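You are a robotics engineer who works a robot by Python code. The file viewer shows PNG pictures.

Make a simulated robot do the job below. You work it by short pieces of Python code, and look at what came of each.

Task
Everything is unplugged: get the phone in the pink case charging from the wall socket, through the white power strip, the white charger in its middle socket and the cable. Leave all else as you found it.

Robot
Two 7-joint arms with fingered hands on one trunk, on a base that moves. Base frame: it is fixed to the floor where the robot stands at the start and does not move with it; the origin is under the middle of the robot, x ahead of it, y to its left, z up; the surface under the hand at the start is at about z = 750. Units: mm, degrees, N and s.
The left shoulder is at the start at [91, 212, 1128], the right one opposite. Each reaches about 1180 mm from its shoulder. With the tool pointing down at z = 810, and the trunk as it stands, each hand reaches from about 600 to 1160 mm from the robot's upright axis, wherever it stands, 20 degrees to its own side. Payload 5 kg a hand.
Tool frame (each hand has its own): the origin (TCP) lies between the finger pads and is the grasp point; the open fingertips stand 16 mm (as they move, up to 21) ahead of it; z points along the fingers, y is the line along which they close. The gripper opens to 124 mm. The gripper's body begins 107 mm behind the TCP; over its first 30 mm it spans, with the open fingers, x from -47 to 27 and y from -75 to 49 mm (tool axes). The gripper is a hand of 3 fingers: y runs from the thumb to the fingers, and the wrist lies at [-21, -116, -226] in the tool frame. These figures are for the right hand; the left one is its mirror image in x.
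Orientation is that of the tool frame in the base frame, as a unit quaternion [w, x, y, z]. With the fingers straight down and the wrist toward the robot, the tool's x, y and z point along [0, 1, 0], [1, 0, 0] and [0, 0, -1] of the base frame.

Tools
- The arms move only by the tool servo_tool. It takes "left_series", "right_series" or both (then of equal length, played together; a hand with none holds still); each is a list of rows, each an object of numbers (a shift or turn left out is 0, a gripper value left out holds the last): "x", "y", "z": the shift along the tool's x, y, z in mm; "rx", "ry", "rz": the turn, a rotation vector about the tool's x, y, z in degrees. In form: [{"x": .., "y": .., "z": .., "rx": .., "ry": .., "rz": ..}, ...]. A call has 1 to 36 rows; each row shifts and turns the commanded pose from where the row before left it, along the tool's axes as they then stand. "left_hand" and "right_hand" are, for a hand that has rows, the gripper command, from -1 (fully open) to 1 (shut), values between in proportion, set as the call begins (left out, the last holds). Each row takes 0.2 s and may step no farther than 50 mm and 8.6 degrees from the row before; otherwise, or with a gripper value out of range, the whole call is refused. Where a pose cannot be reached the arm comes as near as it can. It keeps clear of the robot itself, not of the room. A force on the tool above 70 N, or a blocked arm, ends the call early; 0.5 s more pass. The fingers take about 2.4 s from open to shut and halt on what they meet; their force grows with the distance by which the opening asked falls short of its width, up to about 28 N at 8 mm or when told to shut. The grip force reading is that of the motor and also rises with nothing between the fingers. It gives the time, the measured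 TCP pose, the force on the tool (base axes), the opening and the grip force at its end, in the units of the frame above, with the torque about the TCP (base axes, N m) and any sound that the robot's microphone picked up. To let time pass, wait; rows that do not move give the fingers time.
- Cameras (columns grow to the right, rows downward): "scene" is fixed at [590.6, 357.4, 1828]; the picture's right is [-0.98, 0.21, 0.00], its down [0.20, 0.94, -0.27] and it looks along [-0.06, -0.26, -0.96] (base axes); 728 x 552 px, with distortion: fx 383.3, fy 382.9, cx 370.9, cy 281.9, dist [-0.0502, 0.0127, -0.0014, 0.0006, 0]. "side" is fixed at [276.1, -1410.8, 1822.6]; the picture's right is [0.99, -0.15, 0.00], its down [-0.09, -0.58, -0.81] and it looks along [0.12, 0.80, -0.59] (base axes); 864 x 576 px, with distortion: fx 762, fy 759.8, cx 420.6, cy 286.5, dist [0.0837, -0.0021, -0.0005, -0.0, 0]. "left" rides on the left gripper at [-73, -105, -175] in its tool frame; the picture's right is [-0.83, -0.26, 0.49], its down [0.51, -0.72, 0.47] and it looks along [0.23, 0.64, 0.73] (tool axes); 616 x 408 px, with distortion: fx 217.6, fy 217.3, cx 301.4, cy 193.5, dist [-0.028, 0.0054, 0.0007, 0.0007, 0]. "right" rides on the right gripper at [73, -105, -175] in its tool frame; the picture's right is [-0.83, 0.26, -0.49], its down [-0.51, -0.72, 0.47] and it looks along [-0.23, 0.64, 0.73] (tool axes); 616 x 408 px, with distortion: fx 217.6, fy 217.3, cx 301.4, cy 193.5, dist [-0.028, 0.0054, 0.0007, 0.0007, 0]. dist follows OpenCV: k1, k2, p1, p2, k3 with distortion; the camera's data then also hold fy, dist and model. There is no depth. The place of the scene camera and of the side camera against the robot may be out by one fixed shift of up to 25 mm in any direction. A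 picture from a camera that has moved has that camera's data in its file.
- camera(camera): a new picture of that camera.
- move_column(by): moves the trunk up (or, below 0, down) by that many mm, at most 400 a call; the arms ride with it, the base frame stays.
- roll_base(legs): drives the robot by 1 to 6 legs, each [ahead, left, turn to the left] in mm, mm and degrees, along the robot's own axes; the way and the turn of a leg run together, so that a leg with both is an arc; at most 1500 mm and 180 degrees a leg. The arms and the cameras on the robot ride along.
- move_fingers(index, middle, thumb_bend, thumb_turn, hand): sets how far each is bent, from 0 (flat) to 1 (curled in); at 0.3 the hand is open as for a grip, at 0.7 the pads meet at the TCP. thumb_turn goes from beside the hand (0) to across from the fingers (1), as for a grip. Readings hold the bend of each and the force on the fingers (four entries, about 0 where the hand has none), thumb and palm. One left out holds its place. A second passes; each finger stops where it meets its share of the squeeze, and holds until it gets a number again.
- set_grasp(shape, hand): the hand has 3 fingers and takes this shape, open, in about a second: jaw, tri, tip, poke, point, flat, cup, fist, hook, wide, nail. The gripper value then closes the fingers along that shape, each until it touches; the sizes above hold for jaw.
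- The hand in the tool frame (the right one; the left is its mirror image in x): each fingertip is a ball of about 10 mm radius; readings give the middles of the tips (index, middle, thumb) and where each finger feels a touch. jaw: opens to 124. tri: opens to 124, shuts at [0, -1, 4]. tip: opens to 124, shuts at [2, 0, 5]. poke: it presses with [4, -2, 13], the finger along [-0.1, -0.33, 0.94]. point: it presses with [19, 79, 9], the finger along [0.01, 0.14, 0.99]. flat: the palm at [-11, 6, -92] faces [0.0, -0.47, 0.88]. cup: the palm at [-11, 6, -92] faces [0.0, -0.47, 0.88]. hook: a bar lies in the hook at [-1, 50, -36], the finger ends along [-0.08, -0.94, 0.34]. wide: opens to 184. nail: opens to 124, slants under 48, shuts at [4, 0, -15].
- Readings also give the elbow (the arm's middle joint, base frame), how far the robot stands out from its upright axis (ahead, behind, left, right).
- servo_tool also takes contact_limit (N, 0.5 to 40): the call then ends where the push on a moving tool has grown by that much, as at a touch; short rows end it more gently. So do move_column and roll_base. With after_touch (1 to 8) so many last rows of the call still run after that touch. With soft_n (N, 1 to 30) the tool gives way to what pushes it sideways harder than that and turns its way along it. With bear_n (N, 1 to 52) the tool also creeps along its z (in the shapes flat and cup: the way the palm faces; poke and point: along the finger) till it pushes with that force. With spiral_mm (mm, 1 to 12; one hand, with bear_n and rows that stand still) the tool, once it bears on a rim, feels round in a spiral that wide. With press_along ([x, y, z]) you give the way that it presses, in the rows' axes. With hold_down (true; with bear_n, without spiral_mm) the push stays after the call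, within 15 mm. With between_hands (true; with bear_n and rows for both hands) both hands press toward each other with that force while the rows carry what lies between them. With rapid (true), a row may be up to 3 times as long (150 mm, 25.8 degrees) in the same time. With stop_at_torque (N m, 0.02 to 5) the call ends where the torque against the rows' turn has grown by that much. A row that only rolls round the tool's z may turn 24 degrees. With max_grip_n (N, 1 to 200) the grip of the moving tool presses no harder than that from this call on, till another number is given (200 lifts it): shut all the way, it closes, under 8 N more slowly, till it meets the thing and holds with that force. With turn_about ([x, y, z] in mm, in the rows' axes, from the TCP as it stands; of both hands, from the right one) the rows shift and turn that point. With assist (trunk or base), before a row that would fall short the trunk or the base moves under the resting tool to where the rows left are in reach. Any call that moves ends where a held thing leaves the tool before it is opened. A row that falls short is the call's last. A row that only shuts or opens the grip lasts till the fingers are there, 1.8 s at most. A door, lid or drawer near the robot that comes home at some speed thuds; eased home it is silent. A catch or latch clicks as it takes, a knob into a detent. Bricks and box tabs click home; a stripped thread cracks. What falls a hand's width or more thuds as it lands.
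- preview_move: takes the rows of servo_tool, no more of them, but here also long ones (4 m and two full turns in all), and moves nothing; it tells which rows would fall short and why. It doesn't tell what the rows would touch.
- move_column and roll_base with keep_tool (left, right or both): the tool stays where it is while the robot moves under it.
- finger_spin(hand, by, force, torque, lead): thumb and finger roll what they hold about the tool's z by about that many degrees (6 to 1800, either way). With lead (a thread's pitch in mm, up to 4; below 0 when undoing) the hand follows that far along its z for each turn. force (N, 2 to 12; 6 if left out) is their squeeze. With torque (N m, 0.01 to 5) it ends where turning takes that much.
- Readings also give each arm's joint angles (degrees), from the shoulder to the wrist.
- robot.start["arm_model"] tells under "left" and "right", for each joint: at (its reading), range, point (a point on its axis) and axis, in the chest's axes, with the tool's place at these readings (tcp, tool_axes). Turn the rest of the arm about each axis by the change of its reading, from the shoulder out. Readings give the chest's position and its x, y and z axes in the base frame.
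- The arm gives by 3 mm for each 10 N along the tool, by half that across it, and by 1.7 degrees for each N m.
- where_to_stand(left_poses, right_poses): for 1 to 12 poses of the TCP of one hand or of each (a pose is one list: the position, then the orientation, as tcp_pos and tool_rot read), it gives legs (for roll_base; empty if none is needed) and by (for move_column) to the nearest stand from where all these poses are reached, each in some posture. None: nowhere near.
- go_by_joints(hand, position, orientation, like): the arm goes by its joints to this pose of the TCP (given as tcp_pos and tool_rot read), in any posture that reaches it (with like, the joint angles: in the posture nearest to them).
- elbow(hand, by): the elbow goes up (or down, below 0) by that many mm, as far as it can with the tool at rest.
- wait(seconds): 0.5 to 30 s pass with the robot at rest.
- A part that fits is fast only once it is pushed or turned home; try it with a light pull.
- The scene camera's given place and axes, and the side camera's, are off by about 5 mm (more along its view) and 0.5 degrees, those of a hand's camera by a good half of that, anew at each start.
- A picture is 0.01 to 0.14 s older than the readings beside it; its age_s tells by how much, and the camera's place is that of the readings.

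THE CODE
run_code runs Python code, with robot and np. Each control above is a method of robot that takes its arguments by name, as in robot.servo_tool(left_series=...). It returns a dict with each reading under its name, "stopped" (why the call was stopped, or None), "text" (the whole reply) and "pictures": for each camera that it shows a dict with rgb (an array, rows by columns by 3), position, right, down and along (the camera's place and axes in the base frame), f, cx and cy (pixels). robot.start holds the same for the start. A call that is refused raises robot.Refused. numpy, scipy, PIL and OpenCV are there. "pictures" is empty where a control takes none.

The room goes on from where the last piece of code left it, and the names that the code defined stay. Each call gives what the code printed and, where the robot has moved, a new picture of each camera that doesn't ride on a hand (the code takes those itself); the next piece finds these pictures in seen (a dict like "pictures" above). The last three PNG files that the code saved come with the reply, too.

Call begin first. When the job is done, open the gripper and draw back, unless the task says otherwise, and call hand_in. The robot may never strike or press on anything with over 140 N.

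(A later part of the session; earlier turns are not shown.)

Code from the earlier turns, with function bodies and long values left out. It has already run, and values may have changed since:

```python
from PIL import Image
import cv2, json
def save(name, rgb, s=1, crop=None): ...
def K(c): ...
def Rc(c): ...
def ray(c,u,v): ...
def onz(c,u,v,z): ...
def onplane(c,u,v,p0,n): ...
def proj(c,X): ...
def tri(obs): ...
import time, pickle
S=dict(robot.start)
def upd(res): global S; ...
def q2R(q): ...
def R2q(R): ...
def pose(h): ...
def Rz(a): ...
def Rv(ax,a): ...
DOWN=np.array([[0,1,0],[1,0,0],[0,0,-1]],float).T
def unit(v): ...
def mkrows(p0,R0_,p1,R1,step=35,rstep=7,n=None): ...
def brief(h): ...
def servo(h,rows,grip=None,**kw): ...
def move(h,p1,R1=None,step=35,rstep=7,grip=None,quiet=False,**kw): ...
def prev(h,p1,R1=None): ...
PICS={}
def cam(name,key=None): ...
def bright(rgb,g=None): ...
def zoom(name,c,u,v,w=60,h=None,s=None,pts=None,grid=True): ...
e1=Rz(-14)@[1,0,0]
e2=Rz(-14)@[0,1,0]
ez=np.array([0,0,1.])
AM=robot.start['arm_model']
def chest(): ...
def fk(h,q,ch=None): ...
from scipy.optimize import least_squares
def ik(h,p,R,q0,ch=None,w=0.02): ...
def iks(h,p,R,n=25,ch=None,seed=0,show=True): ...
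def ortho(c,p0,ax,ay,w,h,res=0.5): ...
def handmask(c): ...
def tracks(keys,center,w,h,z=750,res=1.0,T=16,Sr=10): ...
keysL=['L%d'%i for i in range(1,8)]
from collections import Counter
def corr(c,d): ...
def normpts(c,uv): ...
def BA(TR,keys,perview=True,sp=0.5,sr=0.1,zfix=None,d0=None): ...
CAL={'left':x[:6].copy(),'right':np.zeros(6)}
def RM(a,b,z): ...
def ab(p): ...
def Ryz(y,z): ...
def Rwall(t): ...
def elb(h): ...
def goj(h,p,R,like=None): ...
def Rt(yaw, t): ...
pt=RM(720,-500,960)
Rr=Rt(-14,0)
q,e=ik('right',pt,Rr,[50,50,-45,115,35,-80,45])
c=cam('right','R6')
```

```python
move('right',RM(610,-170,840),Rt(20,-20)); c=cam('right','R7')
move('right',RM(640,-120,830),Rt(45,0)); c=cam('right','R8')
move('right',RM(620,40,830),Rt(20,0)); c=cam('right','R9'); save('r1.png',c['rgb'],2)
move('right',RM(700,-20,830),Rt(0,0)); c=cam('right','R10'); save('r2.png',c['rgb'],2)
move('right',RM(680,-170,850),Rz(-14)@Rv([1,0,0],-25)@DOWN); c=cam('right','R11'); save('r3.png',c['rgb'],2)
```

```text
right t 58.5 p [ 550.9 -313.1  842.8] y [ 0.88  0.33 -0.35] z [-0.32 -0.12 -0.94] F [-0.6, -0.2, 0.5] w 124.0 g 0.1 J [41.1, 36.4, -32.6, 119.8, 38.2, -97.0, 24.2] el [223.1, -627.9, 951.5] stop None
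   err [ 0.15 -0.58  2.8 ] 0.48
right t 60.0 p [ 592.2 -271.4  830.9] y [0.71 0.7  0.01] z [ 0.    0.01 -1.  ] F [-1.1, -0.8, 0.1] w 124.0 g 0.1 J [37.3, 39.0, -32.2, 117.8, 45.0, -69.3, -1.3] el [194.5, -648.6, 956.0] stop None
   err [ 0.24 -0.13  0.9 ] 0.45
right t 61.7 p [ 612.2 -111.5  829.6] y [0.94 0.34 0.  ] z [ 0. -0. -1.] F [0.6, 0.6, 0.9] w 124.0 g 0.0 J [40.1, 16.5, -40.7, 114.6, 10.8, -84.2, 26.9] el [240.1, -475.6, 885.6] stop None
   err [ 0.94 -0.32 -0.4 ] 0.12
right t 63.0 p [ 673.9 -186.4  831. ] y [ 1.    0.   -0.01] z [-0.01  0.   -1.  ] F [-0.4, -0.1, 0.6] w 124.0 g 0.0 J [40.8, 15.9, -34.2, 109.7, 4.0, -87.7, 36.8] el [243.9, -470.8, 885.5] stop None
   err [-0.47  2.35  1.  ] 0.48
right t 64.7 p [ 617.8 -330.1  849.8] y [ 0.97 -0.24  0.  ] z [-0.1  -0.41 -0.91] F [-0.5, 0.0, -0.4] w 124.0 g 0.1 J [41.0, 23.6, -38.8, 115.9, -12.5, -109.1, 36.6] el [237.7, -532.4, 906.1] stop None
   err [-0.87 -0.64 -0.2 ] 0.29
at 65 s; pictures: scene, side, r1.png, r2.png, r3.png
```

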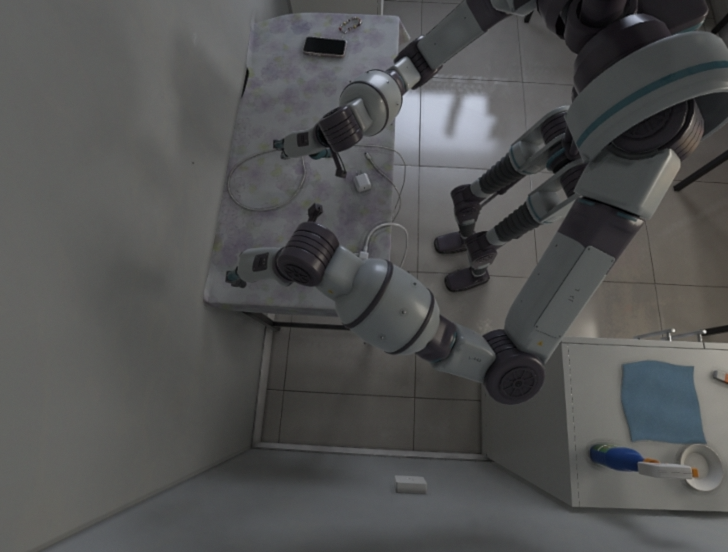

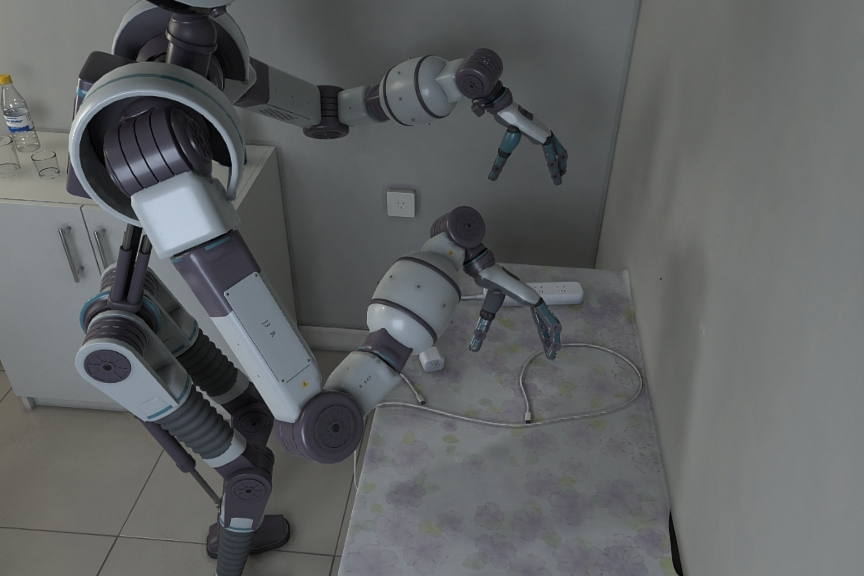

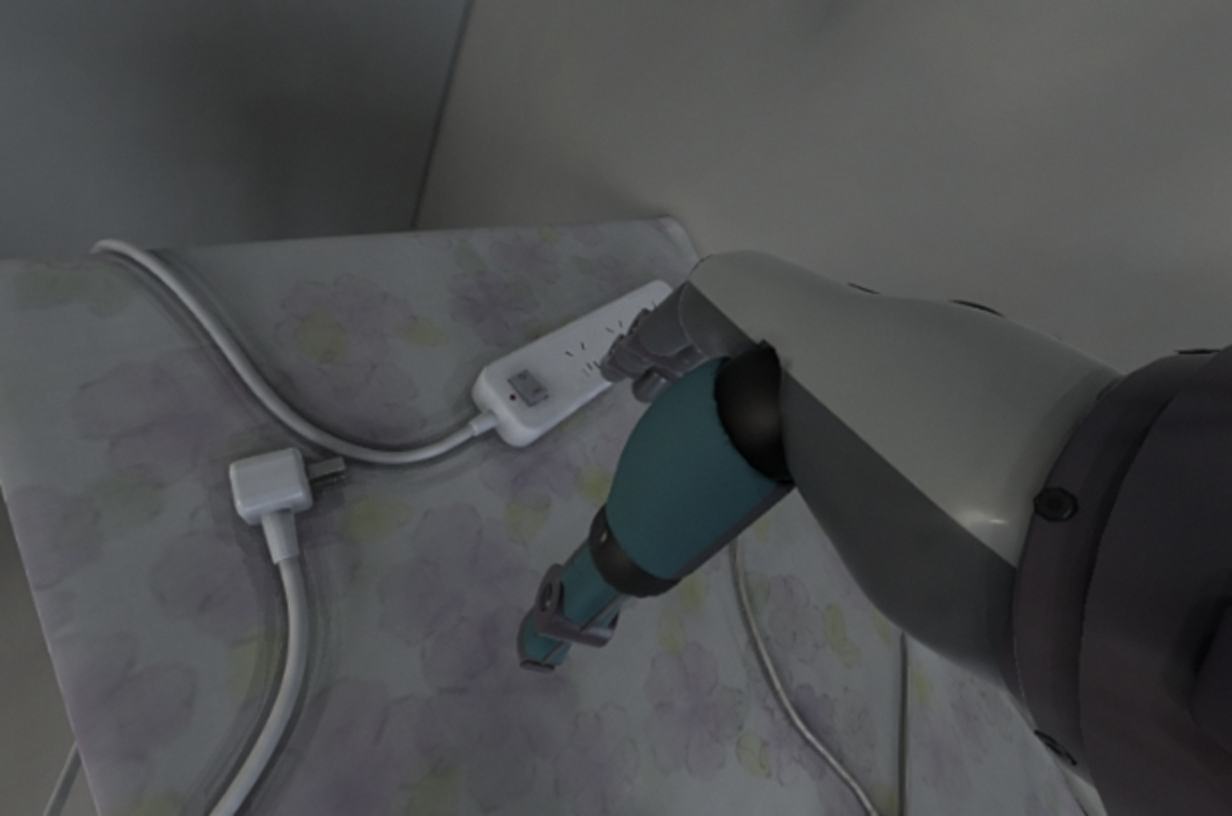

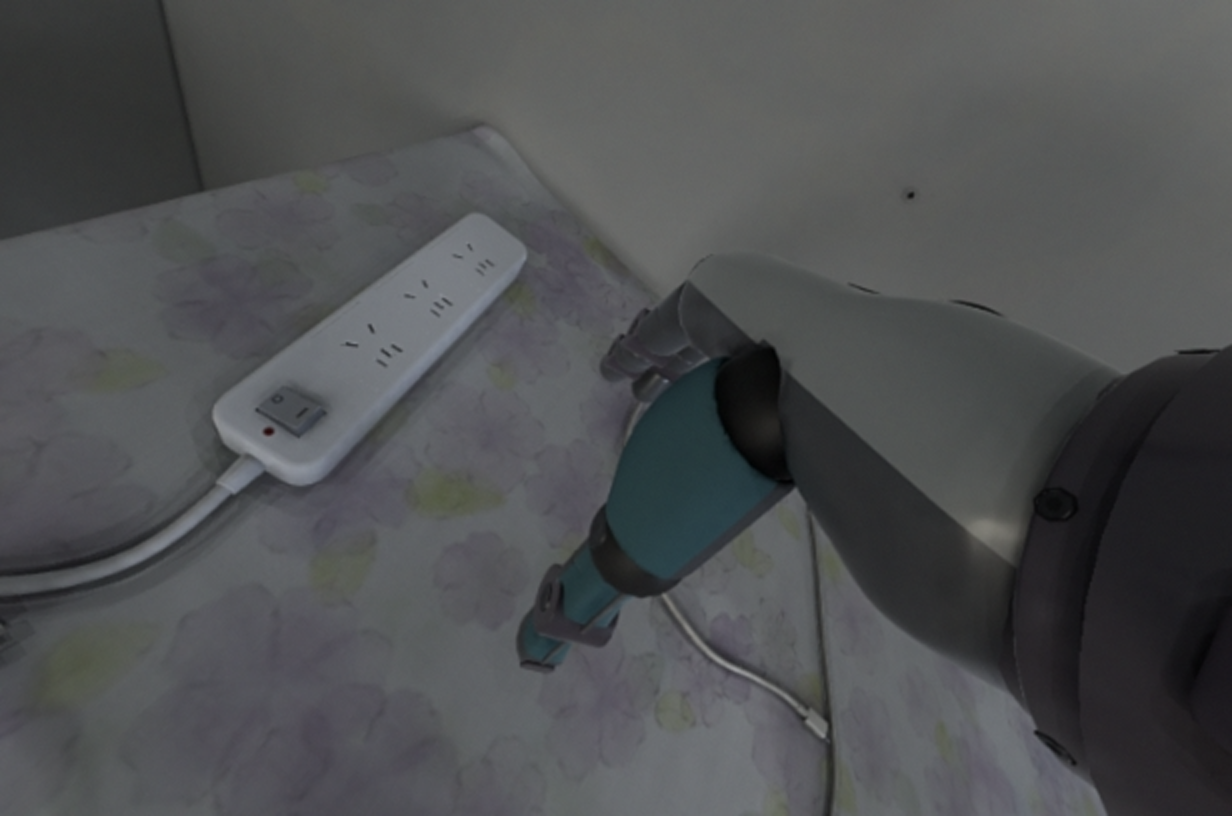

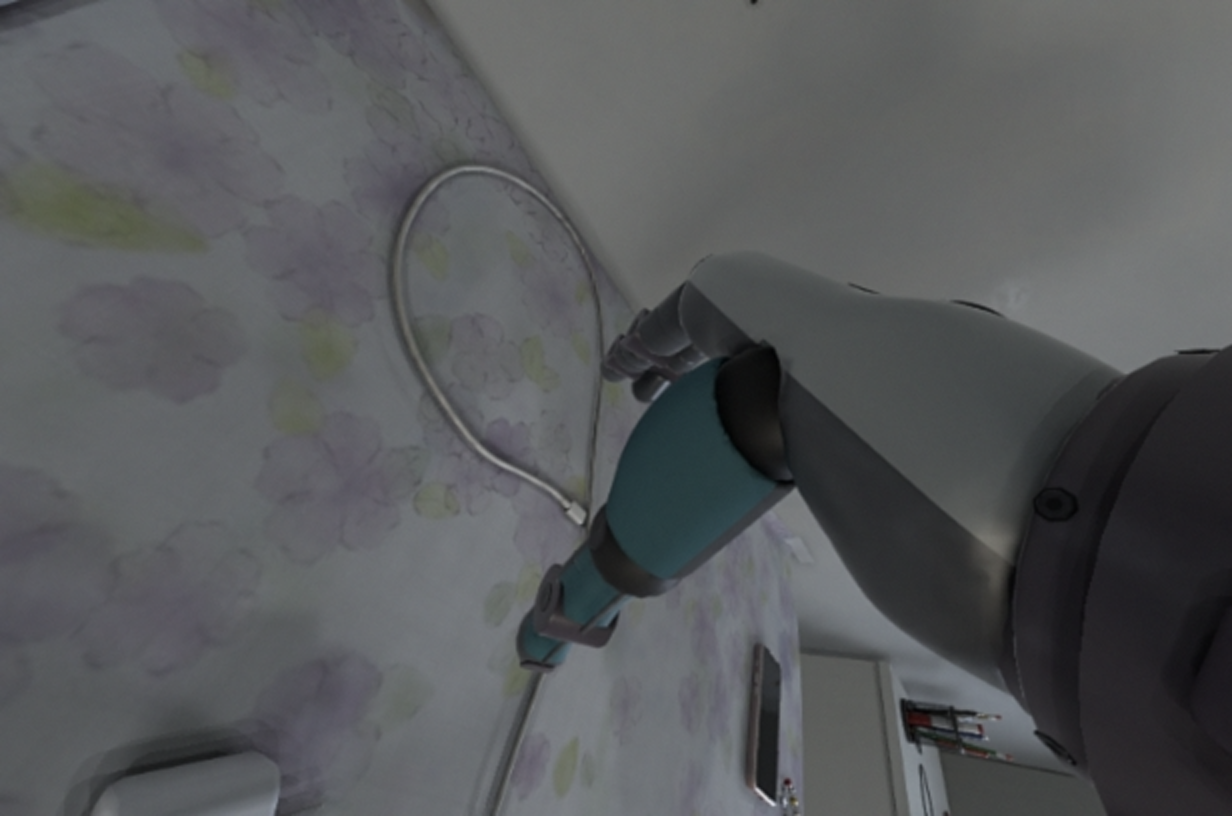

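```python
keysA=keysL+['R%d'%i for i in range(1,12)]
RAW={k:PICS[k] for k in PICS}
TA=tracks(keysA,RM(700,-250,0)[:2],560,1120,z=749); print(len(TA),Counter(o[0] for t in TA for o in t))
t0=time.time(); xA=BA(TA,keysA,True,d0=np.r_[CAL['left'],np.zeros(6)]); print(time.time()-t0)
```

```text
501 Counter({'L6': 252, 'L5': 219, 'R7': 208, 'L7': 207, 'L1': 198, 'L4': 194, 'R11': 177, 'L2': 163, 'R6': 159, 'R8': 149, 'L3': 149, 'R5': 148, 'R9': 92, 'R10': 90, 'R4': 81, 'R1': 63, 'R3': 61, 'R2': 51})
L [ 2.02 -1.85  2.8  -0.08  0.09 -0.52] R [ 3.55  3.38  2.71  0.04  0.24 -0.04] z 749.37 med 0.103
 sd [0.53 0.47 0.54 0.05 0.05 0.06 0.47 0.48 0.49 0.05 0.04 0.04 0.57]
[[-0.59  0.11 -0.69 -0.01  0.03 -0.04]
 [ 0.49 -0.8  -0.   -0.05  0.03 -0.01]
 [-0.57  0.25  1.19 -0.05  0.01  0.02]
 [ 0.19 -0.71  0.01  0.04 -0.07  0.03]
 [ 0.52  0.69 -0.35  0.13 -0.    0.  ]
 [ 0.15  0.64  0.82 -0.   -0.04 -0.  ]
 [-0.12 -0.25 -0.87 -0.07  0.05 -0.05]
 [-0.32 -0.94  0.28  0.07  0.03  0.15]
 [ 0.18 -0.03 -0.73  0.08 -0.09  0.05]
 [ 0.27 -0.22  0.26  0.04  0.06  0.05]
 [-0.4  -0.41 -0.63 -0.   -0.08 -0.12]
 [ 0.73  1.27 -0.39 -0.05 -0.08 -0.07]
 [-0.13  0.36 -0.28 -0.04 -0.   -0.03]
 [ 0.39  0.31 -0.91 -0.01  0.05  0.02]
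 [-0.54 -0.49  0.6  -0.07  0.11 -0.06]
 [ 0.45 -0.47  0.64  0.02  0.05 -0.03]
 [-0.04  0.7   1.07 -0.05  0.04 -0.02]
 [-0.44  0.05  0.2   0.01 -0.06  0.06]]
5.549966812133789
at 65 s; pictures: none, as the robot has not moved
```

```python
CAL={'left':xA[:6].copy(),'right':xA[6:12].copy()}; ZT=xA[12]
C={}
for i,k in enumerate(keysA): C[k]=corr(PICS[k],CAL[PICS[k]['hand']]+xA[13+6*i:19+6*i])
C['W1']=corr(PICS['W1'],CAL['left'])
# mosaic in room coords
MA,MB,MW,MH=700,-250,560,1120
acc=None
for k in keysA:
    c=C[k]; im,u,v,X=ortho(c,RM(MA,MB,ZT),e1,-e2,MW,MH,1.0)
    m=cv2.remap(handmask(c),u.astype(np.float32),v.astype(np.float32),cv2.INTER_NEAREST)
    m=cv2.erode(m,np.ones((15,15),np.uint8))
    gu=np.gradient(u);gv=np.gradient(v); J=np.abs(gu[0]*gv[1]-gu[1]*gv[0])*m
    g=im.astype(np.float32); g=g/np.median(g[m>0])*110; hp=cv2.GaussianBlur(g,(0,0),1.0)-cv2.GaussianBlur(g,(0,0),7)
    w=np.minimum(J,1.5)**3
    if acc is None: acc=np.zeros_like(g);acch=np.zeros_like(g);ws=np.zeros(g.shape[:2])
    acc+=g*w[...,None];acch+=hp*w[...,None];ws+=w
MAP=(acch/(ws[...,None]+1e-9)).astype(np.float32); MAPW=ws; MAPI=np.clip(acc/(ws[...,None]+1e-9)*1.4,0,255).astype(np.uint8)
im=MAPI.copy()
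for a in range(450,1000,50): cv2.putText(im,str(a),(a-MA+MW//2-12,12),0,0.35,(255,255,0),1); cv2.line(im,(a-MA+MW//2,14),(a-MA+MW//2,22),(255,255,0),1)
for b in range(-800,300,50): cv2.putText(im,str(b),(10,MH//2-(b-MB)+4),0,0.35,(255,255,0),1); cv2.line(im,(0,MH//2-(b-MB)),(8,MH//2-(b-MB)),(255,255,0),1)
Image.fromarray(im).save('map.png')
def localize(c,verbose=True,T=16,Sr=6):
    im,u,v,X=ortho(c,RM(MA,MB,ZT),e1,-e2,MW,MH,1.0)
    m=cv2.remap(handmask(c),u.astype(np.float32),v.astype(np.float32),cv2.INTER_NEAREST)
    gu=np.gradient(u);gv=np.gradient(v); J=np.abs(gu[0]*gv[1]-gu[1]*gv[0]); m=m*(J>0.2)
    g=im.astype(np.float32); g=cv2.GaussianBlur(g,(0,0),1.0)-cv2.GaussianBlur(g,(0,0),7)
    uv=[];XX=[]
    for y in range(T+Sr,MH-T-Sr,12):
        for x in range(T+Sr,MW-T-Sr,12):
            if not m[y-T-Sr:y+T+Sr+1,x-T-Sr:x+T+Sr+1].all() or MAPW[y,x]<0.05: continue
            t=MAP[y-T:y+T+1,x-T:x+T+1]
            if t.std()>4.5 or np.abs(t).max()>22: continue
            r=cv2.matchTemplate(g[y-T-Sr:y+T+Sr+1,x-T-Sr:x+T+Sr+1],t,cv2.TM_CCOEFF_NORMED)
            _,mx,_,(a,b)=cv2.minMaxLoc(r)
            if mx<0.75 or a in(0,2*Sr) or b in(0,2*Sr): continue
            da=(r[b,a-1]-r[b,a+1])/(2*(r[b,a-1]-2*mx+r[b,a+1])); db=(r[b-1,a]-r[b+1,a])/(2*(r[b-1,a]-2*mx+r[b+1,a]))
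            pt=(float(x+a-Sr+da),float(y+b-Sr+db))
            uv.append([cv2.getRectSubPix(u.astype(np.float32),(1,1),pt)[0,0],cv2.getRectSubPix(v.astype(np.float32),(1,1),pt)[0,0]]); XX.append(X[y,x])
    if len(uv)<8:
        if verbose: print('localize: too few',len(uv))
        return c
    uv=np.array(uv);XX=np.array(XX)
    def f(d):
        r=(proj(corr(c,d),XX)-uv).ravel()/0.3; r=np.sign(r)*np.sqrt(np.log1p(r*r))
        return np.r_[r,d/np.array([.7]*3+[.12]*3)]
    s=least_squares(f,np.zeros(6)); c2=corr(c,s.x)
    if verbose: print('localize',len(uv),s.x,'res',np.median(np.linalg.norm(proj(c2,XX)-uv,axis=1)).round(2))
    return c2
def shot(h,key,loc=True):
    c=corr(cam(h,key),CAL[h])
    if loc: c=localize(c)
    C[key]=c; return c
def oview(c,p0,ax,ay,w,h,res=0.1,tick=10,label=None):
    im=bright(ortho(c,p0,ax,ay,w,h,res)[0])
    a0=np.dot(p0,ax); b0=np.dot(p0,ay)
    for a in np.arange(np.ceil((a0-w/2)/tick)*tick,a0+w/2,tick):
        X=int((a-a0+w/2)/res); cv2.line(im,(X,0),(X,8),(255,255,0),1); cv2.putText(im,'%d'%a,(X-14,20),0,0.4,(255,255,0),1)
    for b in np.arange(np.ceil((b0-h/2)/tick)*tick,b0+h/2,tick):
        Y=int((b-b0+h/2)/res); cv2.line(im,(0,Y),(8,Y),(255,255,0),1); cv2.putText(im,'%d'%(-b),(10,Y+4),0,0.4,(255,255,0),1)
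    if label: cv2.putText(im,label,(50,im.shape[0]-10),0,0.6,(255,0,0),2)
    return im
def grid(ims,n,name):
    while len(ims)%n: ims.append(np.zeros_like(ims[0]))
    Image.fromarray(np.vstack([np.hstack(ims[i:i+n]) for i in range(0,len(ims),n)])).save(name)
grid([oview(C[k],RM(520,135,778),e1,-e2,80,80,0.2,label=k) for k in ['L1','L2','L5','L6','L7','R9']],3,'z1.png')
print({k:ab(C[k]['position']).round(0) for k in keysA})
```

```text
{'L1': array([ 479.,  144., 1073.]), 'L2': array([492., 144., 992.]), 'L3': array([ 640.,  127., 1015.]), 'L4': array([ 758.,  101., 1030.]), 'L5': array([ 666.,  137., 1030.]), 'L6': array([ 550.,   97., 1038.]), 'L7': array([ 607.,  102., 1034.]), 'R1': array([ 575., -691., 1014.]), 'R2': array([ 479., -678.,  900.]), 'R3': array([ 524., -649., 1014.]), 'R4': array([ 656., -313., 1005.]), 'R5': array([ 497., -242., 1004.]), 'R6': array([ 465., -243., 1011.]), 'R7': array([ 539., -135., 1042.]), 'R8': array([ 526., -176., 1003.]), 'R9': array([ 494.,   37., 1003.]), 'R10': array([ 581.,   21., 1005.]), 'R11': array([573., -37., 977.])}
at 65 s; pictures: map.png, z1.png
```

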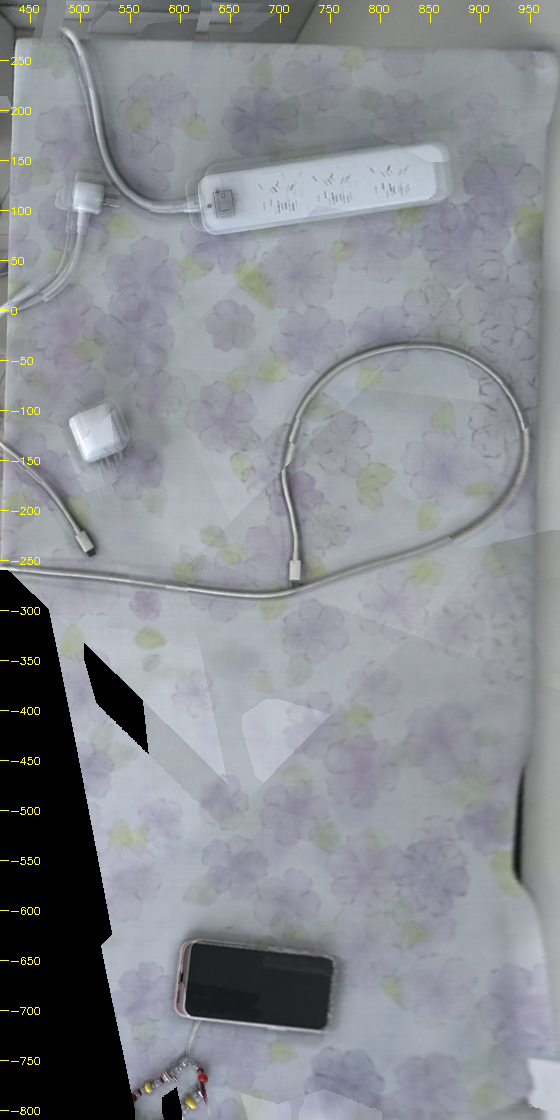

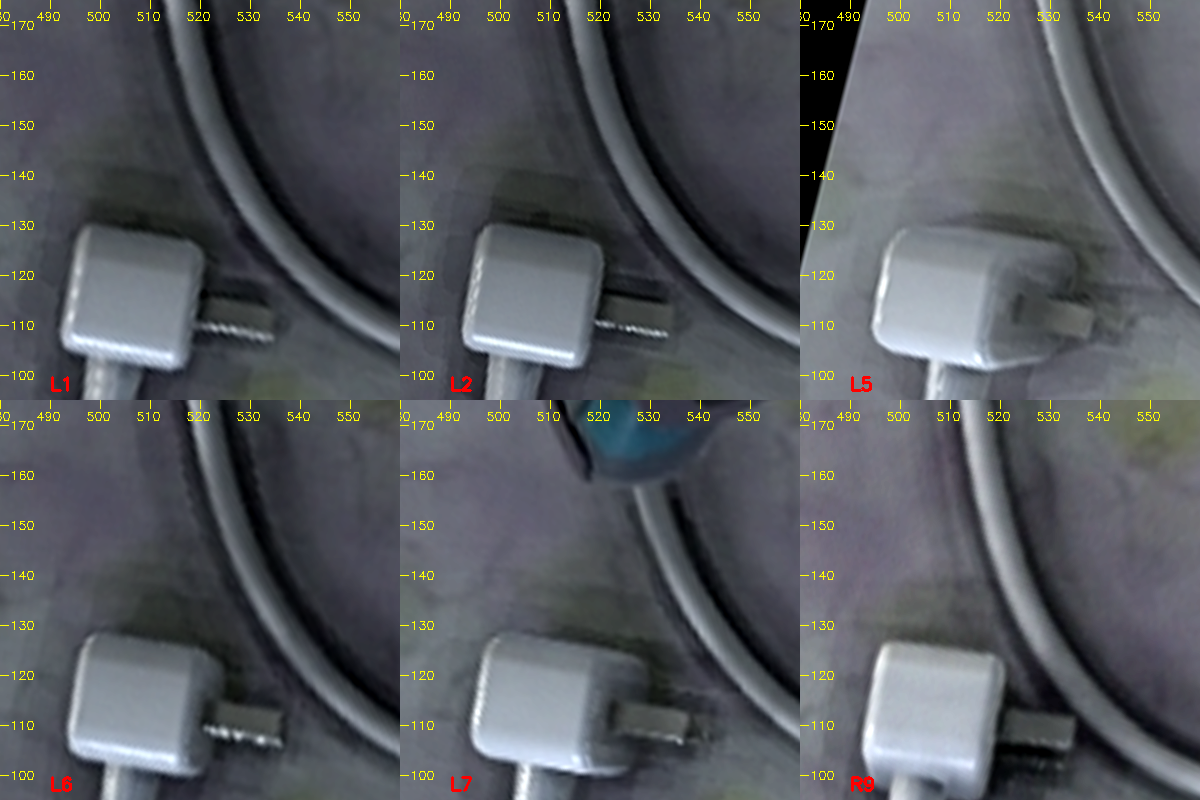

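```python
grid([oview(C[k],RM(510,95,763),e1,-e2,80,80,0.2,label=k) for k in ['L2','L5','L7','R6','R7','R9']],3,'z1.png')
Pd=Rz(-7)@e1; Cd=-(Rz(-7)@e2)
pc=RM(506.5,114.5,763)
grid([oview(C[k],pc,Pd,-ez,80,60,0.15,label=k) for k in ['R6','R7','R8']],3,'z2.png')
u,v=proj(C['R6'],pc); zoom('z3.png',C['R6'],u,v,40)
```

```text
z3.png origin 35 4 scale 12
at 65 s; pictures: z1.png, z2.png, z3.png
```

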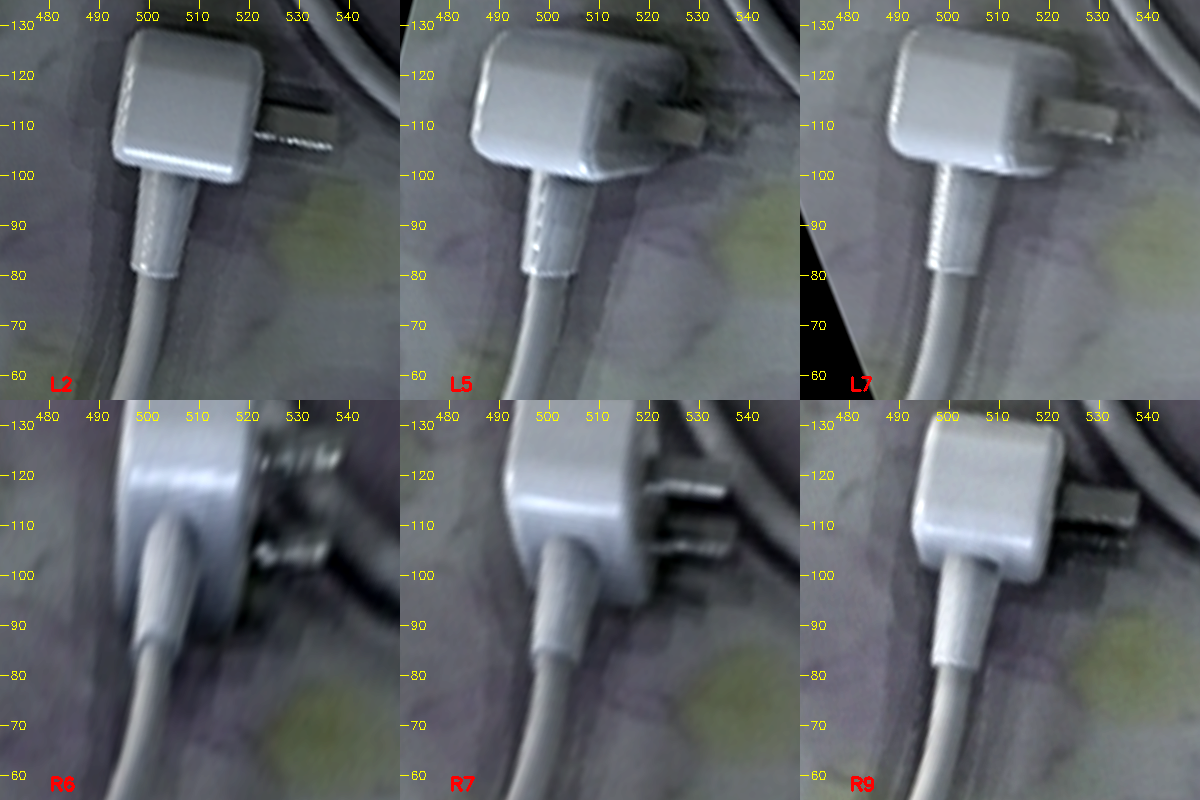

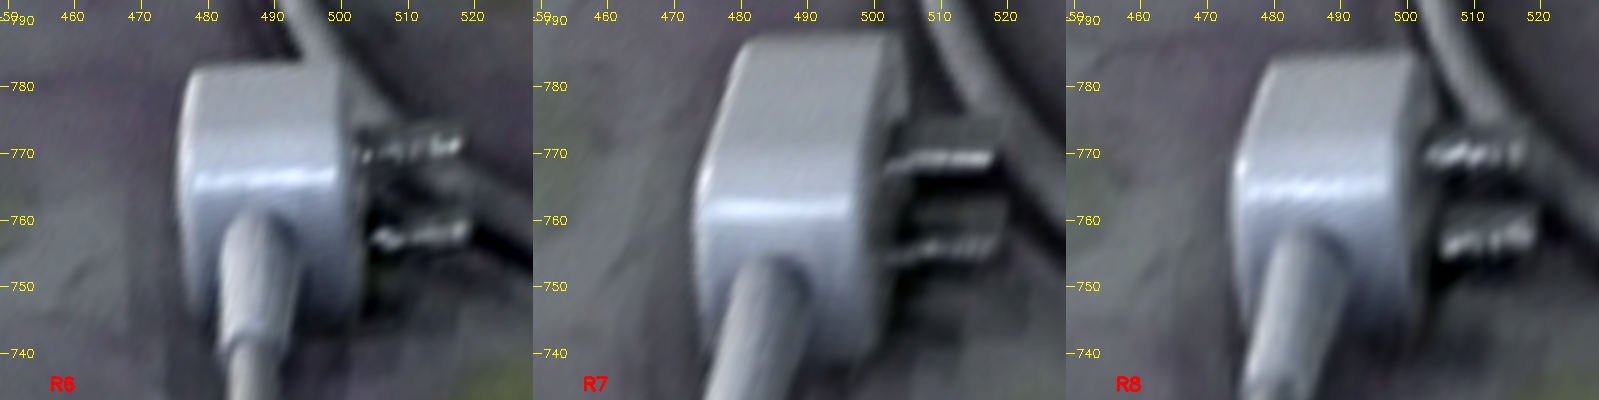

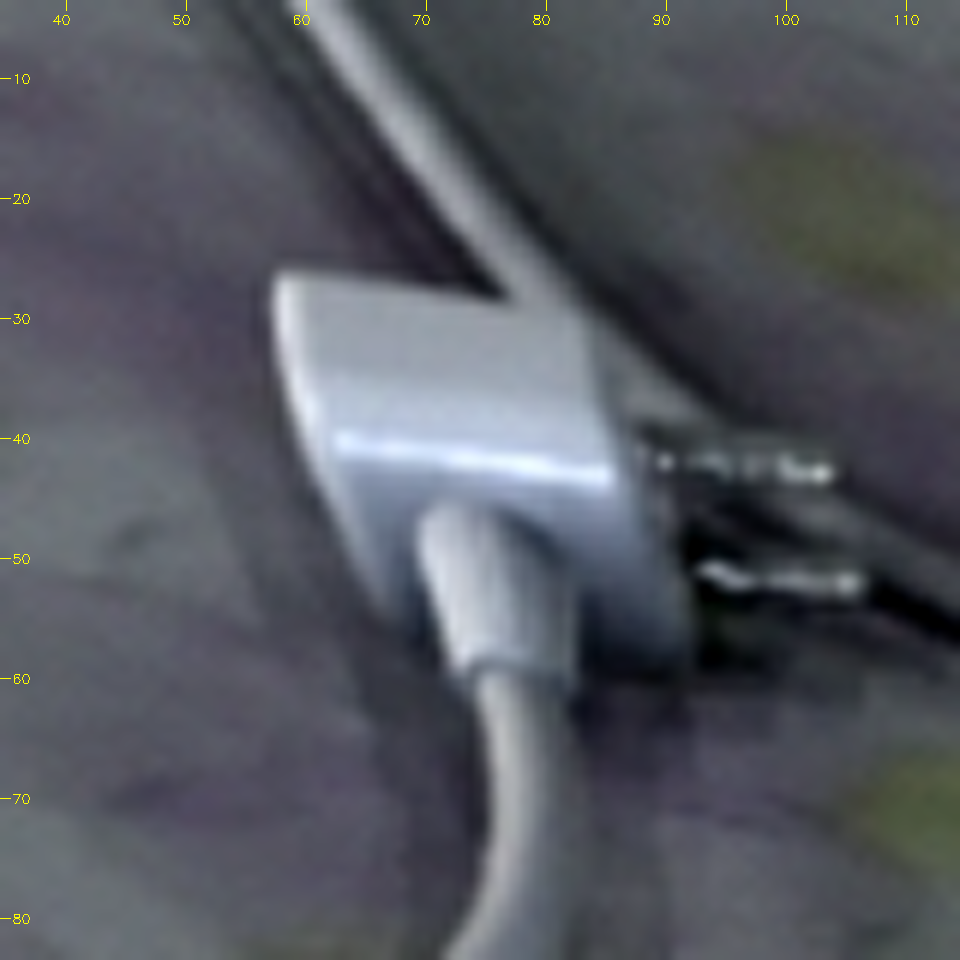

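```python
move('right',RM(640,-200,920),Rt(0,0))
def grip(h,val,n=1,**kw):
    return servo(h,[{'x':0.0}]*n,val,**kw)
SH={}
ims=[]
for sh in ['jaw','tri','tip','nail']:
    upd(robot.set_grasp(shape=sh,hand='right'))
    for g in [0,0.4,0.6,0.8,1.0]:
        grip('right',g,3); print(sh,g,S['right_width'],S['right_fingertips'],S['right_bend'],S['right_gripper_force'])
        if g==0.8:
            c=cam('side'); u,v=proj(c,pose('right')[0]); u=int(u);v=int(v)
            a=cv2.resize(bright(c['rgb'][v-60:v+20,u-45:u+35]),None,fx=4,fy=4,interpolation=cv2.INTER_CUBIC)
            c=cam('right'); b=cv2.resize(bright(c['rgb'][170:290,240:360]),(320,320),interpolation=cv2.INTER_CUBIC)
            ims.append(np.vstack([a,b]))
Image.fromarray(np.hstack(ims)).save('z1.png')
```

```text
right t 66.2 p [ 572.4 -348.7  919.8] y [ 1.   -0.    0.01] z [ 0.01  0.   -1.  ] F [-0.3, 0.3, 0.1] w 124.0 g 0.0 J [30.0, 31.5, -17.2, 132.4, 18.2, -95.0, 32.9] el [156.1, -600.0, 909.2] stop None
   err [-0.2   0.19 -0.2 ] 0.37
jaw 0 61.7 [[8.1, 40.3, 5.0], [-15.3, 40.5, 5.2], [-0.3, -42.3, 3.9]] [0.5, 0.5, 0.5, 1.0] 0.0
jaw 0.4 38.5 [[7.4, 28.4, 4.7], [-15.3, 27.1, 4.2], [0.2, -28.7, 3.3]] [0.58, 0.59, 0.57, 1.0] 0.1
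jaw 0.6 25.2 [[7.5, 22.3, 5.2], [-16.0, 21.5, 5.0], [-0.3, -23.3, 3.2]] [0.62, 0.62, 0.62, 1.0] 0.2
jaw 0.8 12.3 [[7.9, 15.4, 4.7], [-15.6, 15.6, 5.0], [-0.2, -16.8, 3.8]] [0.66, 0.66, 0.66, 1.0] 0.0
jaw 1.0 0.0 [[7.9, 7.2, 4.9], [-14.8, 3.6, 2.6], [-1.0, -4.8, 1.8]] [0.7, 0.72, 0.7, 1.0] 28.0
tri 0 61.1 [[11.9, 40.1, 5.0], [-11.9, 40.7, 4.8], [0.2, -40.3, 4.0]] [0.5, 0.5, 0.51, 1.0] 0.1
tri 0.4 37.5 [[11.7, 28.9, 4.5], [-12.0, 28.7, 5.7], [-0.8, -29.0, 3.6]] [0.58, 0.58, 0.58, 1.0] 0.1
tri 0.6 24.9 [[12.0, 22.6, 4.1], [-12.2, 21.6, 5.1], [-0.3, -23.4, 4.3]] [0.62, 0.62, 0.62, 1.0] 0.1
tri 0.8 10.9 [[11.9, 16.1, 4.8], [-12.5, 14.6, 5.0], [0.0, -15.7, 3.1]] [0.66, 0.67, 0.67, 1.0] 0.1
tri 1.0 0.0 [[12.0, 4.5, 4.2], [-15.7, 2.9, 2.6], [-0.2, -1.9, 0.5]] [0.71, 0.72, 0.72, 1.0] 28.0
tip 0 62.2 [[-0.2, 39.9, 5.5], [-13.0, -3.5, -57.3], [0.3, -41.8, 4.0]] [0.49, 0.93, 0.5, 1.0] 0.1
tip 0.4 37.6 [[1.1, 27.6, 5.7], [-13.1, -4.6, -57.4], [0.3, -30.0, 3.2]] [0.57, 0.93, 0.57, 1.0] 0.1
tip 0.6 24.6 [[1.0, 21.9, 5.1], [-12.9, -5.3, -55.5], [-0.2, -23.2, 2.7]] [0.61, 0.93, 0.62, 1.0] 0.1
tip 0.8 10.0 [[2.9, 14.8, 4.0], [-12.9, -4.1, -57.1], [0.0, -15.7, 5.0]] [0.65, 0.93, 0.67, 1.0] 0.0
tip 1.0 0.0 [[3.6, 6.9, 5.2], [-13.1, -3.9, -64.1], [-0.6, -6.5, 2.9]] [0.69, 0.97, 0.7, 1.0] 27.9
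nail 0 62.7 [[0.7, 41.0, -3.1], [-12.7, -3.9, -57.7], [0.3, -42.4, -4.0]] [0.53, 0.93, 0.46, 1.0] 0.0
nail 0.4 37.4 [[4.7, 28.6, -14.8], [-12.7, -3.9, -57.7], [3.1, -28.8, -16.3]] [0.7, 0.93, 0.5, 1.0] 0.1
nail 0.6 25.4 [[5.3, 23.2, -14.1], [-12.7, -3.9, -57.7], [2.8, -23.2, -16.5]] [0.72, 0.93, 0.5, 1.0] 0.0
nail 0.8 13.3 [[6.0, 17.4, -15.6], [-12.9, -4.2, -56.4], [1.9, -16.2, -16.8]] [0.73, 0.93, 0.5, 1.0] 0.1
nail 1.0 0.0 [[6.7, 4.6, -14.5], [-12.9, -4.1, -65.7], [3.4, -7.5, -18.1]] [0.76, 0.97, 0.56, 1.0] 28.4
at 102 s; pictures: scene, side, z1.png
```

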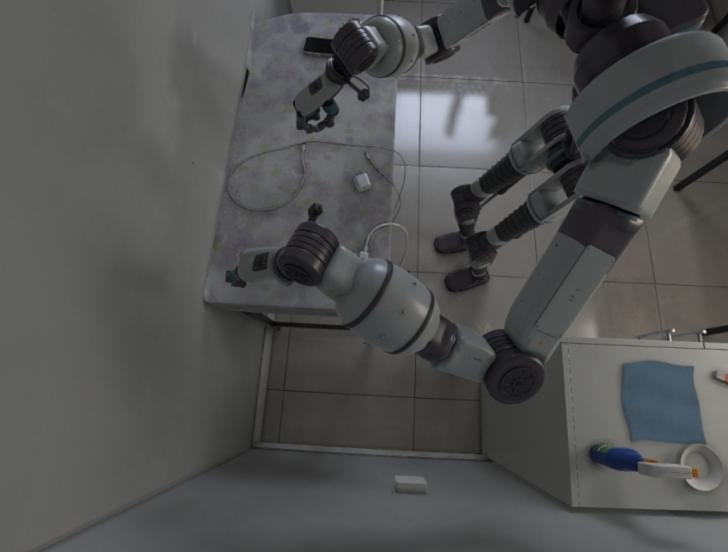

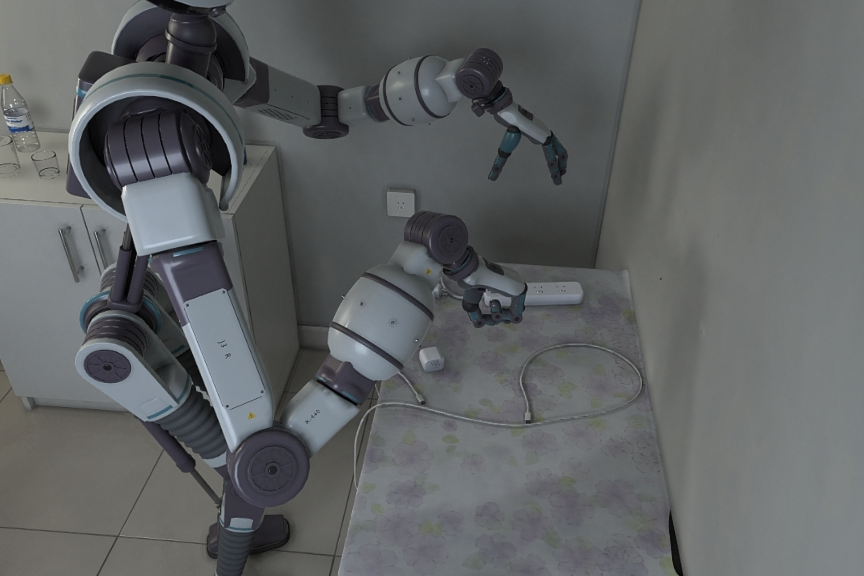

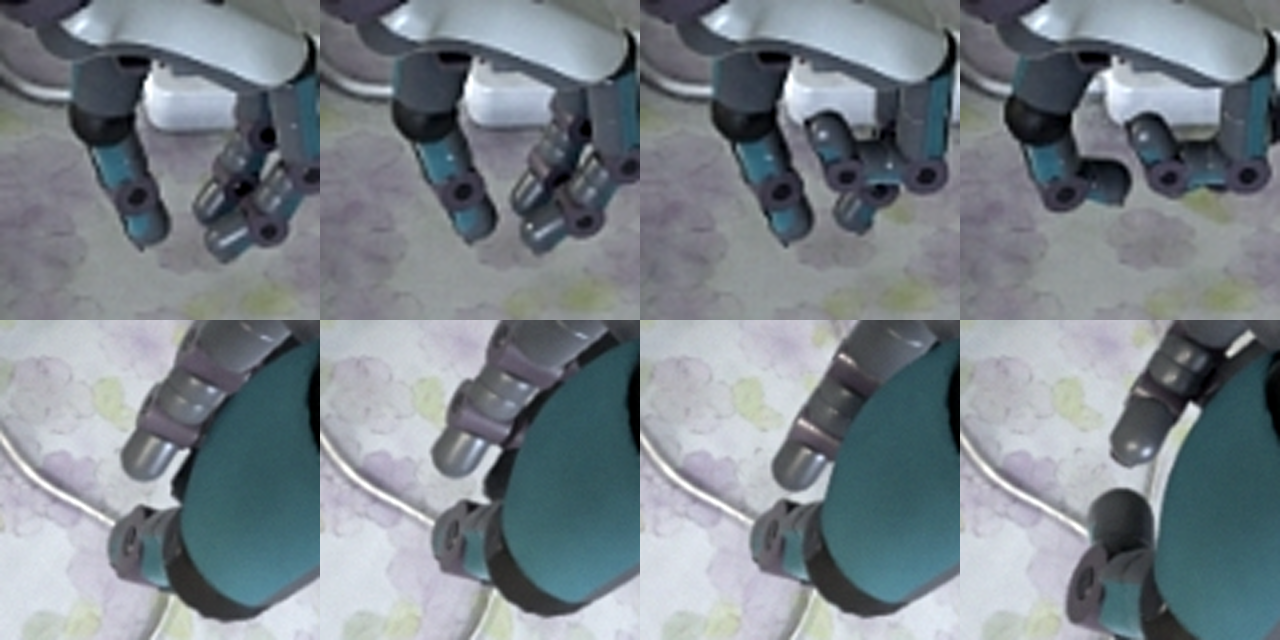

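```python
upd(robot.set_grasp(shape='tip',hand='right'))
def sd(a): return np.sin(np.radians(a))
def cd(a): return np.cos(np.radians(a))
# plug frame columns: P, U x P (= -C), U
Pd=Rz(-7)@e1; Rp0=np.stack([Pd,np.cross(ez,Pd),ez],1); pp0=RM(507.3,114.3,764.5)
Pv=np.array([1,0,0.]);Cv=np.array([0,-1,0.]);Uv=np.array([0,0,1.])
def graspA(s): 
    R=Ryz(Pv,-Uv*cd(s)-Cv*sd(s)); return -3.5*Pv+25*Cv-R@[1.5,0,4.5],R
def graspB(t): 
    R=Ryz(Uv,Pv*cd(t)+Cv*sd(t)); return -3*Pv-R@[0,0,4.3],R
def marg(h,q): lo,hi=np.array(AM[h]['range']).T; return min((q-lo).min(),(hi-q).min())
def best(h,p,R,seeds):
    out=[]
    for q0 in seeds:
        q,e=ik(h,p,R,q0,w=0.05)
        if e<3: out.append((marg(h,q),q))
    return max(out,key=lambda a:a[0]) if out else (-1,None)
gA=graspA(30); gB=graspB(20)
m,q=best('right',pp0+Rp0@gA[0],Rp0@gA[1],[S['right_joint angles']]); print('pick',m,q,ab(fk('right',q)[2][[3,5]]))
for pos in [(600,80,950),(650,50,950),(560,120,920)]:
  for yaw,pit,rol in [(0,0,0),(0,25,0),(-25,25,0),(-25,25,20),(0,25,25),(0,40,25),(-30,40,30),(-45,30,20)]:
    Rp=Rz(-14+yaw)@Rv([0,1,0],pit)@Rv([1,0,0],rol); p=RM(*pos)
    mA,qA=best('right',p+Rp@gA[0],Rp@gA[1],[S['right_joint angles']]); mB,qB=best('left',p+Rp@gB[0],Rp@gB[1],[S['left_joint angles']])
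    if min(mA,mB)>5: print(pos,yaw,pit,rol,'A %.0f'%mA,qA.round(0),ab(fk('right',qA)[2][3]).round(0),'B %.0f'%mB,qB.round(0),ab(fk('left',qB)[2][[3,5]]).round(0).tolist())
for t in (0,10,20,30):
    m,q=best('left',RM(355,740,625),Rwall(t),[[34,67,-68,95,-29,-58,61]]); print('wall',t,m,q,None if q is None else ab(fk('left',q)[2][[3,5]]).round(0).tolist())
```

```text
pick 24.86290831919588 [ 10.49   2.94 -35.97 119.14 -20.56 -66.91  66.61] [[  89.73 -352.9   835.46]
 [ 369.46  -29.76  952.32]]
(600, 80, 950) 0 0 0 A 15 [ 31.   5. -28. 129.   1. -90.  55.] [ 259. -332.  849.] B 37 [ 14.  32. -27. 107.  22.  41.   3.] [[-34.0, 299.0, 895.0], [388.0, 179.0, 834.0]]
(600, 80, 950) 0 25 0 A 5 [  39.    0.  -20.  120.   19. -110.   60.] [ 315. -283.  871.] B 22 [  9.  31. -18. 122.  27.   4.   7.] [[-68.0, 289.0, 897.0], [359.0, 179.0, 935.0]]
(600, 80, 950) -25 25 20 A 14 [ 19.  -9. -19. 130.  -4. -89.  80.] [ 141. -245.  842.] B 30 [ 20.   7.   9. 110.  97. -72. -77.] [[58.0, 144.0, 839.0], [453.0, 294.0, 971.0]]
(600, 80, 950) 0 25 25 A 20 [ 25.  -2. -11. 124.  26. -88.  64.] [ 206. -299.  840.] B 21 [ 21.  49. -31. 123.  24.   1.   5.] [[-14.0, 419.0, 984.0], [381.0, 218.0, 982.0]]
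(600, 80, 950) 0 40 25 A 14 [  29.   -5.   -8.  120.   31. -101.   71.] [ 236. -269.  849.] B 17 [ 29.  52. -34. 127.  33. -16.  10.] [[19.0, 447.0, 1013.0], [397.0, 218.0, 1038.0]]
(600, 80, 950) -30 40 30 A 6 [ 14. -17. -13. 130.  -1. -85.  88.] [  85. -195.  857.] B 34 [ 29.  21.  -3. 110.  93. -74. -66.] [[95.0, 266.0, 878.0], [503.0, 302.0, 1047.0]]
(600, 80, 950) -45 30 20 A 8 [ 15. -15. -25. 130. -23. -89.  98.] [  99. -202.  854.] B 26 [ 31.  11.   5.  99. 102. -89. -75.] [[135.0, 197.0, 861.0], [537.0, 330.0, 991.0]]
(650, 50, 950) 0 0 0 A 19 [ 33.   7. -23. 125.   7. -88.  53.] [ 286. -350.  857.] B 41 [ 20.  27. -31. 103.  22.  39.   2.] [[17.0, 277.0, 879.0], [438.0, 149.0, 834.0]]
(650, 50, 950) 0 25 0 A 7 [  42.    3.  -16.  115.   23. -108.   58.] [ 346. -304.  883.] B 26 [ 15.  25. -22. 118.  25.   1.   6.] [[-15.0, 259.0, 873.0], [409.0, 149.0, 935.0]]
(650, 50, 950) -25 25 20 A 16 [ 23.  -7. -13. 127.   2. -89.  78.] [ 183. -257.  842.] B 30 [ 25.   7.   3. 106.  95. -67. -78.] [[95.0, 148.0, 843.0], [503.0, 264.0, 971.0]]
(650, 50, 950) 0 25 25 A 24 [ 29.   1.  -7. 119.  31. -88.  62.] [ 245. -314.  846.] B 25 [ 29.  43. -36. 119.  23.  -3.   4.] [[41.0, 396.0, 958.0], [431.0, 188.0, 982.0]]
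(650, 50, 950) 0 40 25 A 15 [  33.   -2.   -4.  115.   35. -100.   69.] [ 276. -287.  857.] B 22 [ 35.  46. -38. 122.  33. -20.   8.] [[73.0, 419.0, 983.0], [447.0, 188.0, 1038.0]]
(650, 50, 950) -30 40 30 A 8 [ 19. -15.  -7. 127.   5. -86.  87.] [ 135. -206.  852.] B 39 [ 35.  20.  -9. 105.  91. -71. -66.] [[140.0, 263.0, 885.0], [553.0, 272.0, 1047.0]]
(650, 50, 950) -45 30 20 A 9 [ 20. -14. -18. 128. -17. -89.  95.] [ 138. -206.  852.] B 29 [ 36.  10.   1.  94. 100. -86. -76.] [[175.0, 191.0, 870.0], [587.0, 300.0, 991.0]]
(560, 120, 920) 0 0 0 A 17 [ 27.   2. -33. 127.  -6. -87.  58.] [ 220. -317.  841.] B 39 [ 10.  35. -25. 105.  22.  47.   5.] [[-68.0, 321.0, 915.0], [348.0, 219.0, 804.0]]
(560, 120, 920) 0 25 0 A 8 [  34.   -2.  -25.  120.   13. -107.   62.] [ 275. -267.  859.] B 23 [  3.  37. -17. 121.  28.  13.   9.] [[-110.0, 326.0, 931.0], [319.0, 219.0, 905.0]]
(560, 120, 920) -25 25 0 A 8 [  28.   -9.  -28.  124.   -9. -107.   78.] [ 209. -228.  852.] B 21 [ 14.  -2.  20. 110. 100. -73. -71.] [[21.0, 66.0, 833.0], [384.0, 311.0, 905.0]]
(560, 120, 920) -25 25 20 A 12 [ 14. -11. -25. 129. -10. -83.  82.] [  93. -239.  845.] B 29 [ 17.   6.  16. 109.  99. -79. -81.] [[34.0, 131.0, 837.0], [413.0, 334.0, 941.0]]
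(560, 120, 920) 0 25 25 A 19 [ 20.  -4. -17. 124.  20. -83.  65.] [ 161. -286.  837.] B 22 [ 14.  54. -27. 122.  24.   9.   5.] [[-58.0, 439.0, 1016.0], [341.0, 258.0, 952.0]]
(560, 120, 920) 0 40 25 A 16 [ 24.  -7. -13. 120.  25. -96.  71.] [ 189. -256.  843.] B 18 [ 21.  59. -32. 126.  32.  -6.  12.] [[-29.0, 471.0, 1053.0], [357.0, 258.0, 1008.0]]
(560, 120, 920) -45 30 20 A 7 [ 10. -16. -31. 127. -28. -84. 103.] [  58. -206.  858.] B 21 [ 27.  12.  10.  99. 104. -94. -78.] [[103.0, 199.0, 855.0], [497.0, 370.0, 961.0]]
wall 0 44.47060572648219 [ 36.02  56.38 -74.77  62.05 -54.07 -70.53  66.57] [[30.0, 463.0, 1034.0], [239.0, 514.0, 646.0]]
wall 10 51.810138514080194 [ 34.86  61.1  -72.1   69.13 -49.42 -63.19  67.99] [[12.0, 482.0, 1064.0], [239.0, 522.0, 685.0]]
wall 20 59.99045159361321 [ 34.14  65.26 -69.89  74.07 -44.46 -55.01  70.09] [[-1.0, 498.0, 1092.0], [239.0, 535.0, 722.0]]
wall 30 66.96738520839813 [ 33.76  68.87 -67.92  77.03 -39.54 -45.86  72.61] [[-11.0, 509.0, 1119.0], [239.0, 555.0, 756.0]]
at 103 s; pictures: scene, side
```

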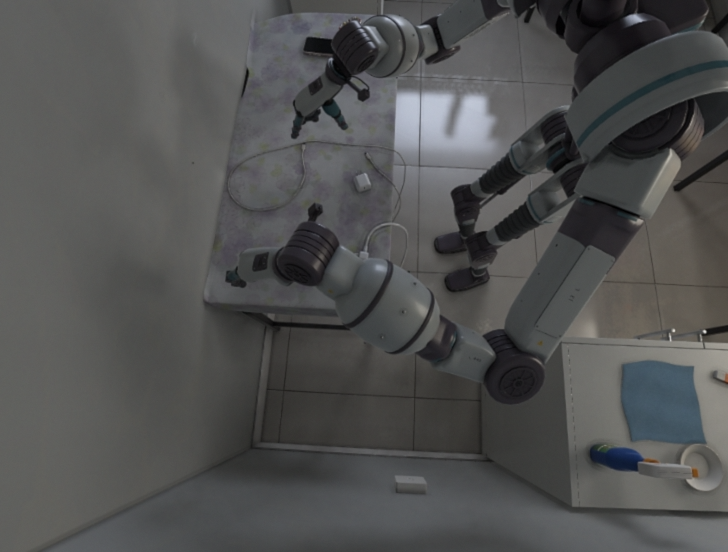

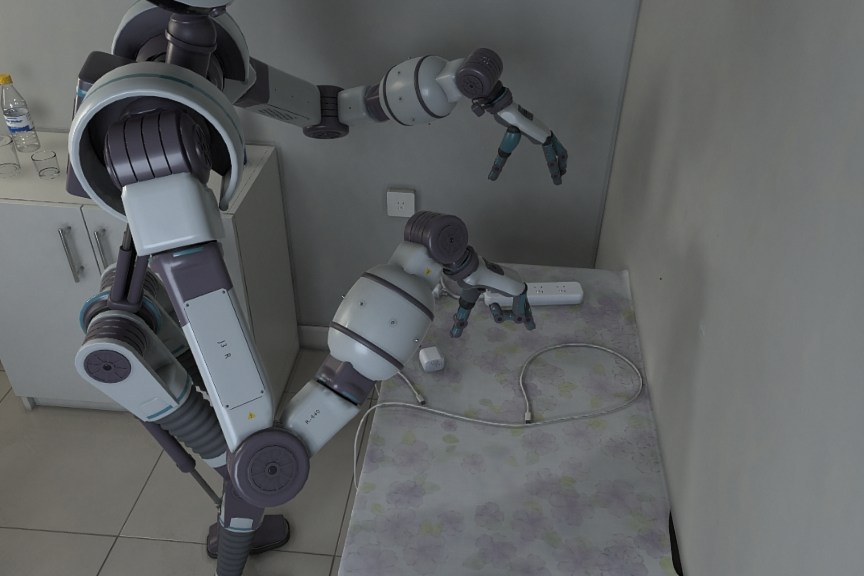

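```python
upd(robot.set_grasp(shape='tri',hand='left')); grip('left',0.4)
move('left',RM(580,450,900),Rwall(60)); elb('left')
move('left',RM(450,600,760),Rwall(35)); elb('left')
c=shot('left','W2',False); save('l.png',c['rgb'],2)
```

```text
left t 110.4 p [669.3 295.8 898.8] y [ 0.97 -0.24 -0.  ] z [ 0.12  0.49 -0.87] F [0.9, -0.1, 0.6] w 37.0 g 0.1 J [42.8, 63.3, -35.9, 115.3, 22.5, -68.8, 21.8] el [166.5, 480.4, 1109.3] stop None
   err [-2.34 -0.52 -1.2 ] 0.21
   elbow room [  45.33  506.41 1109.3 ]
left t 112.5 p [582.7 471.2 759. ] y [ 0.97 -0.24  0.  ] z [ 0.2   0.79 -0.58] F [0.0, 0.2, 0.1] w 37.0 g 0.1 J [21.2, 69.7, -38.8, 105.1, -16.6, -56.0, 38.8] el [84.3, 504.9, 1125.7] stop None
   err [ 0.91 -2.11 -1.  ] 0.21
   elbow room [ -40.35  510.3  1125.7 ]
at 113 s; pictures: scene, side, l.png
```

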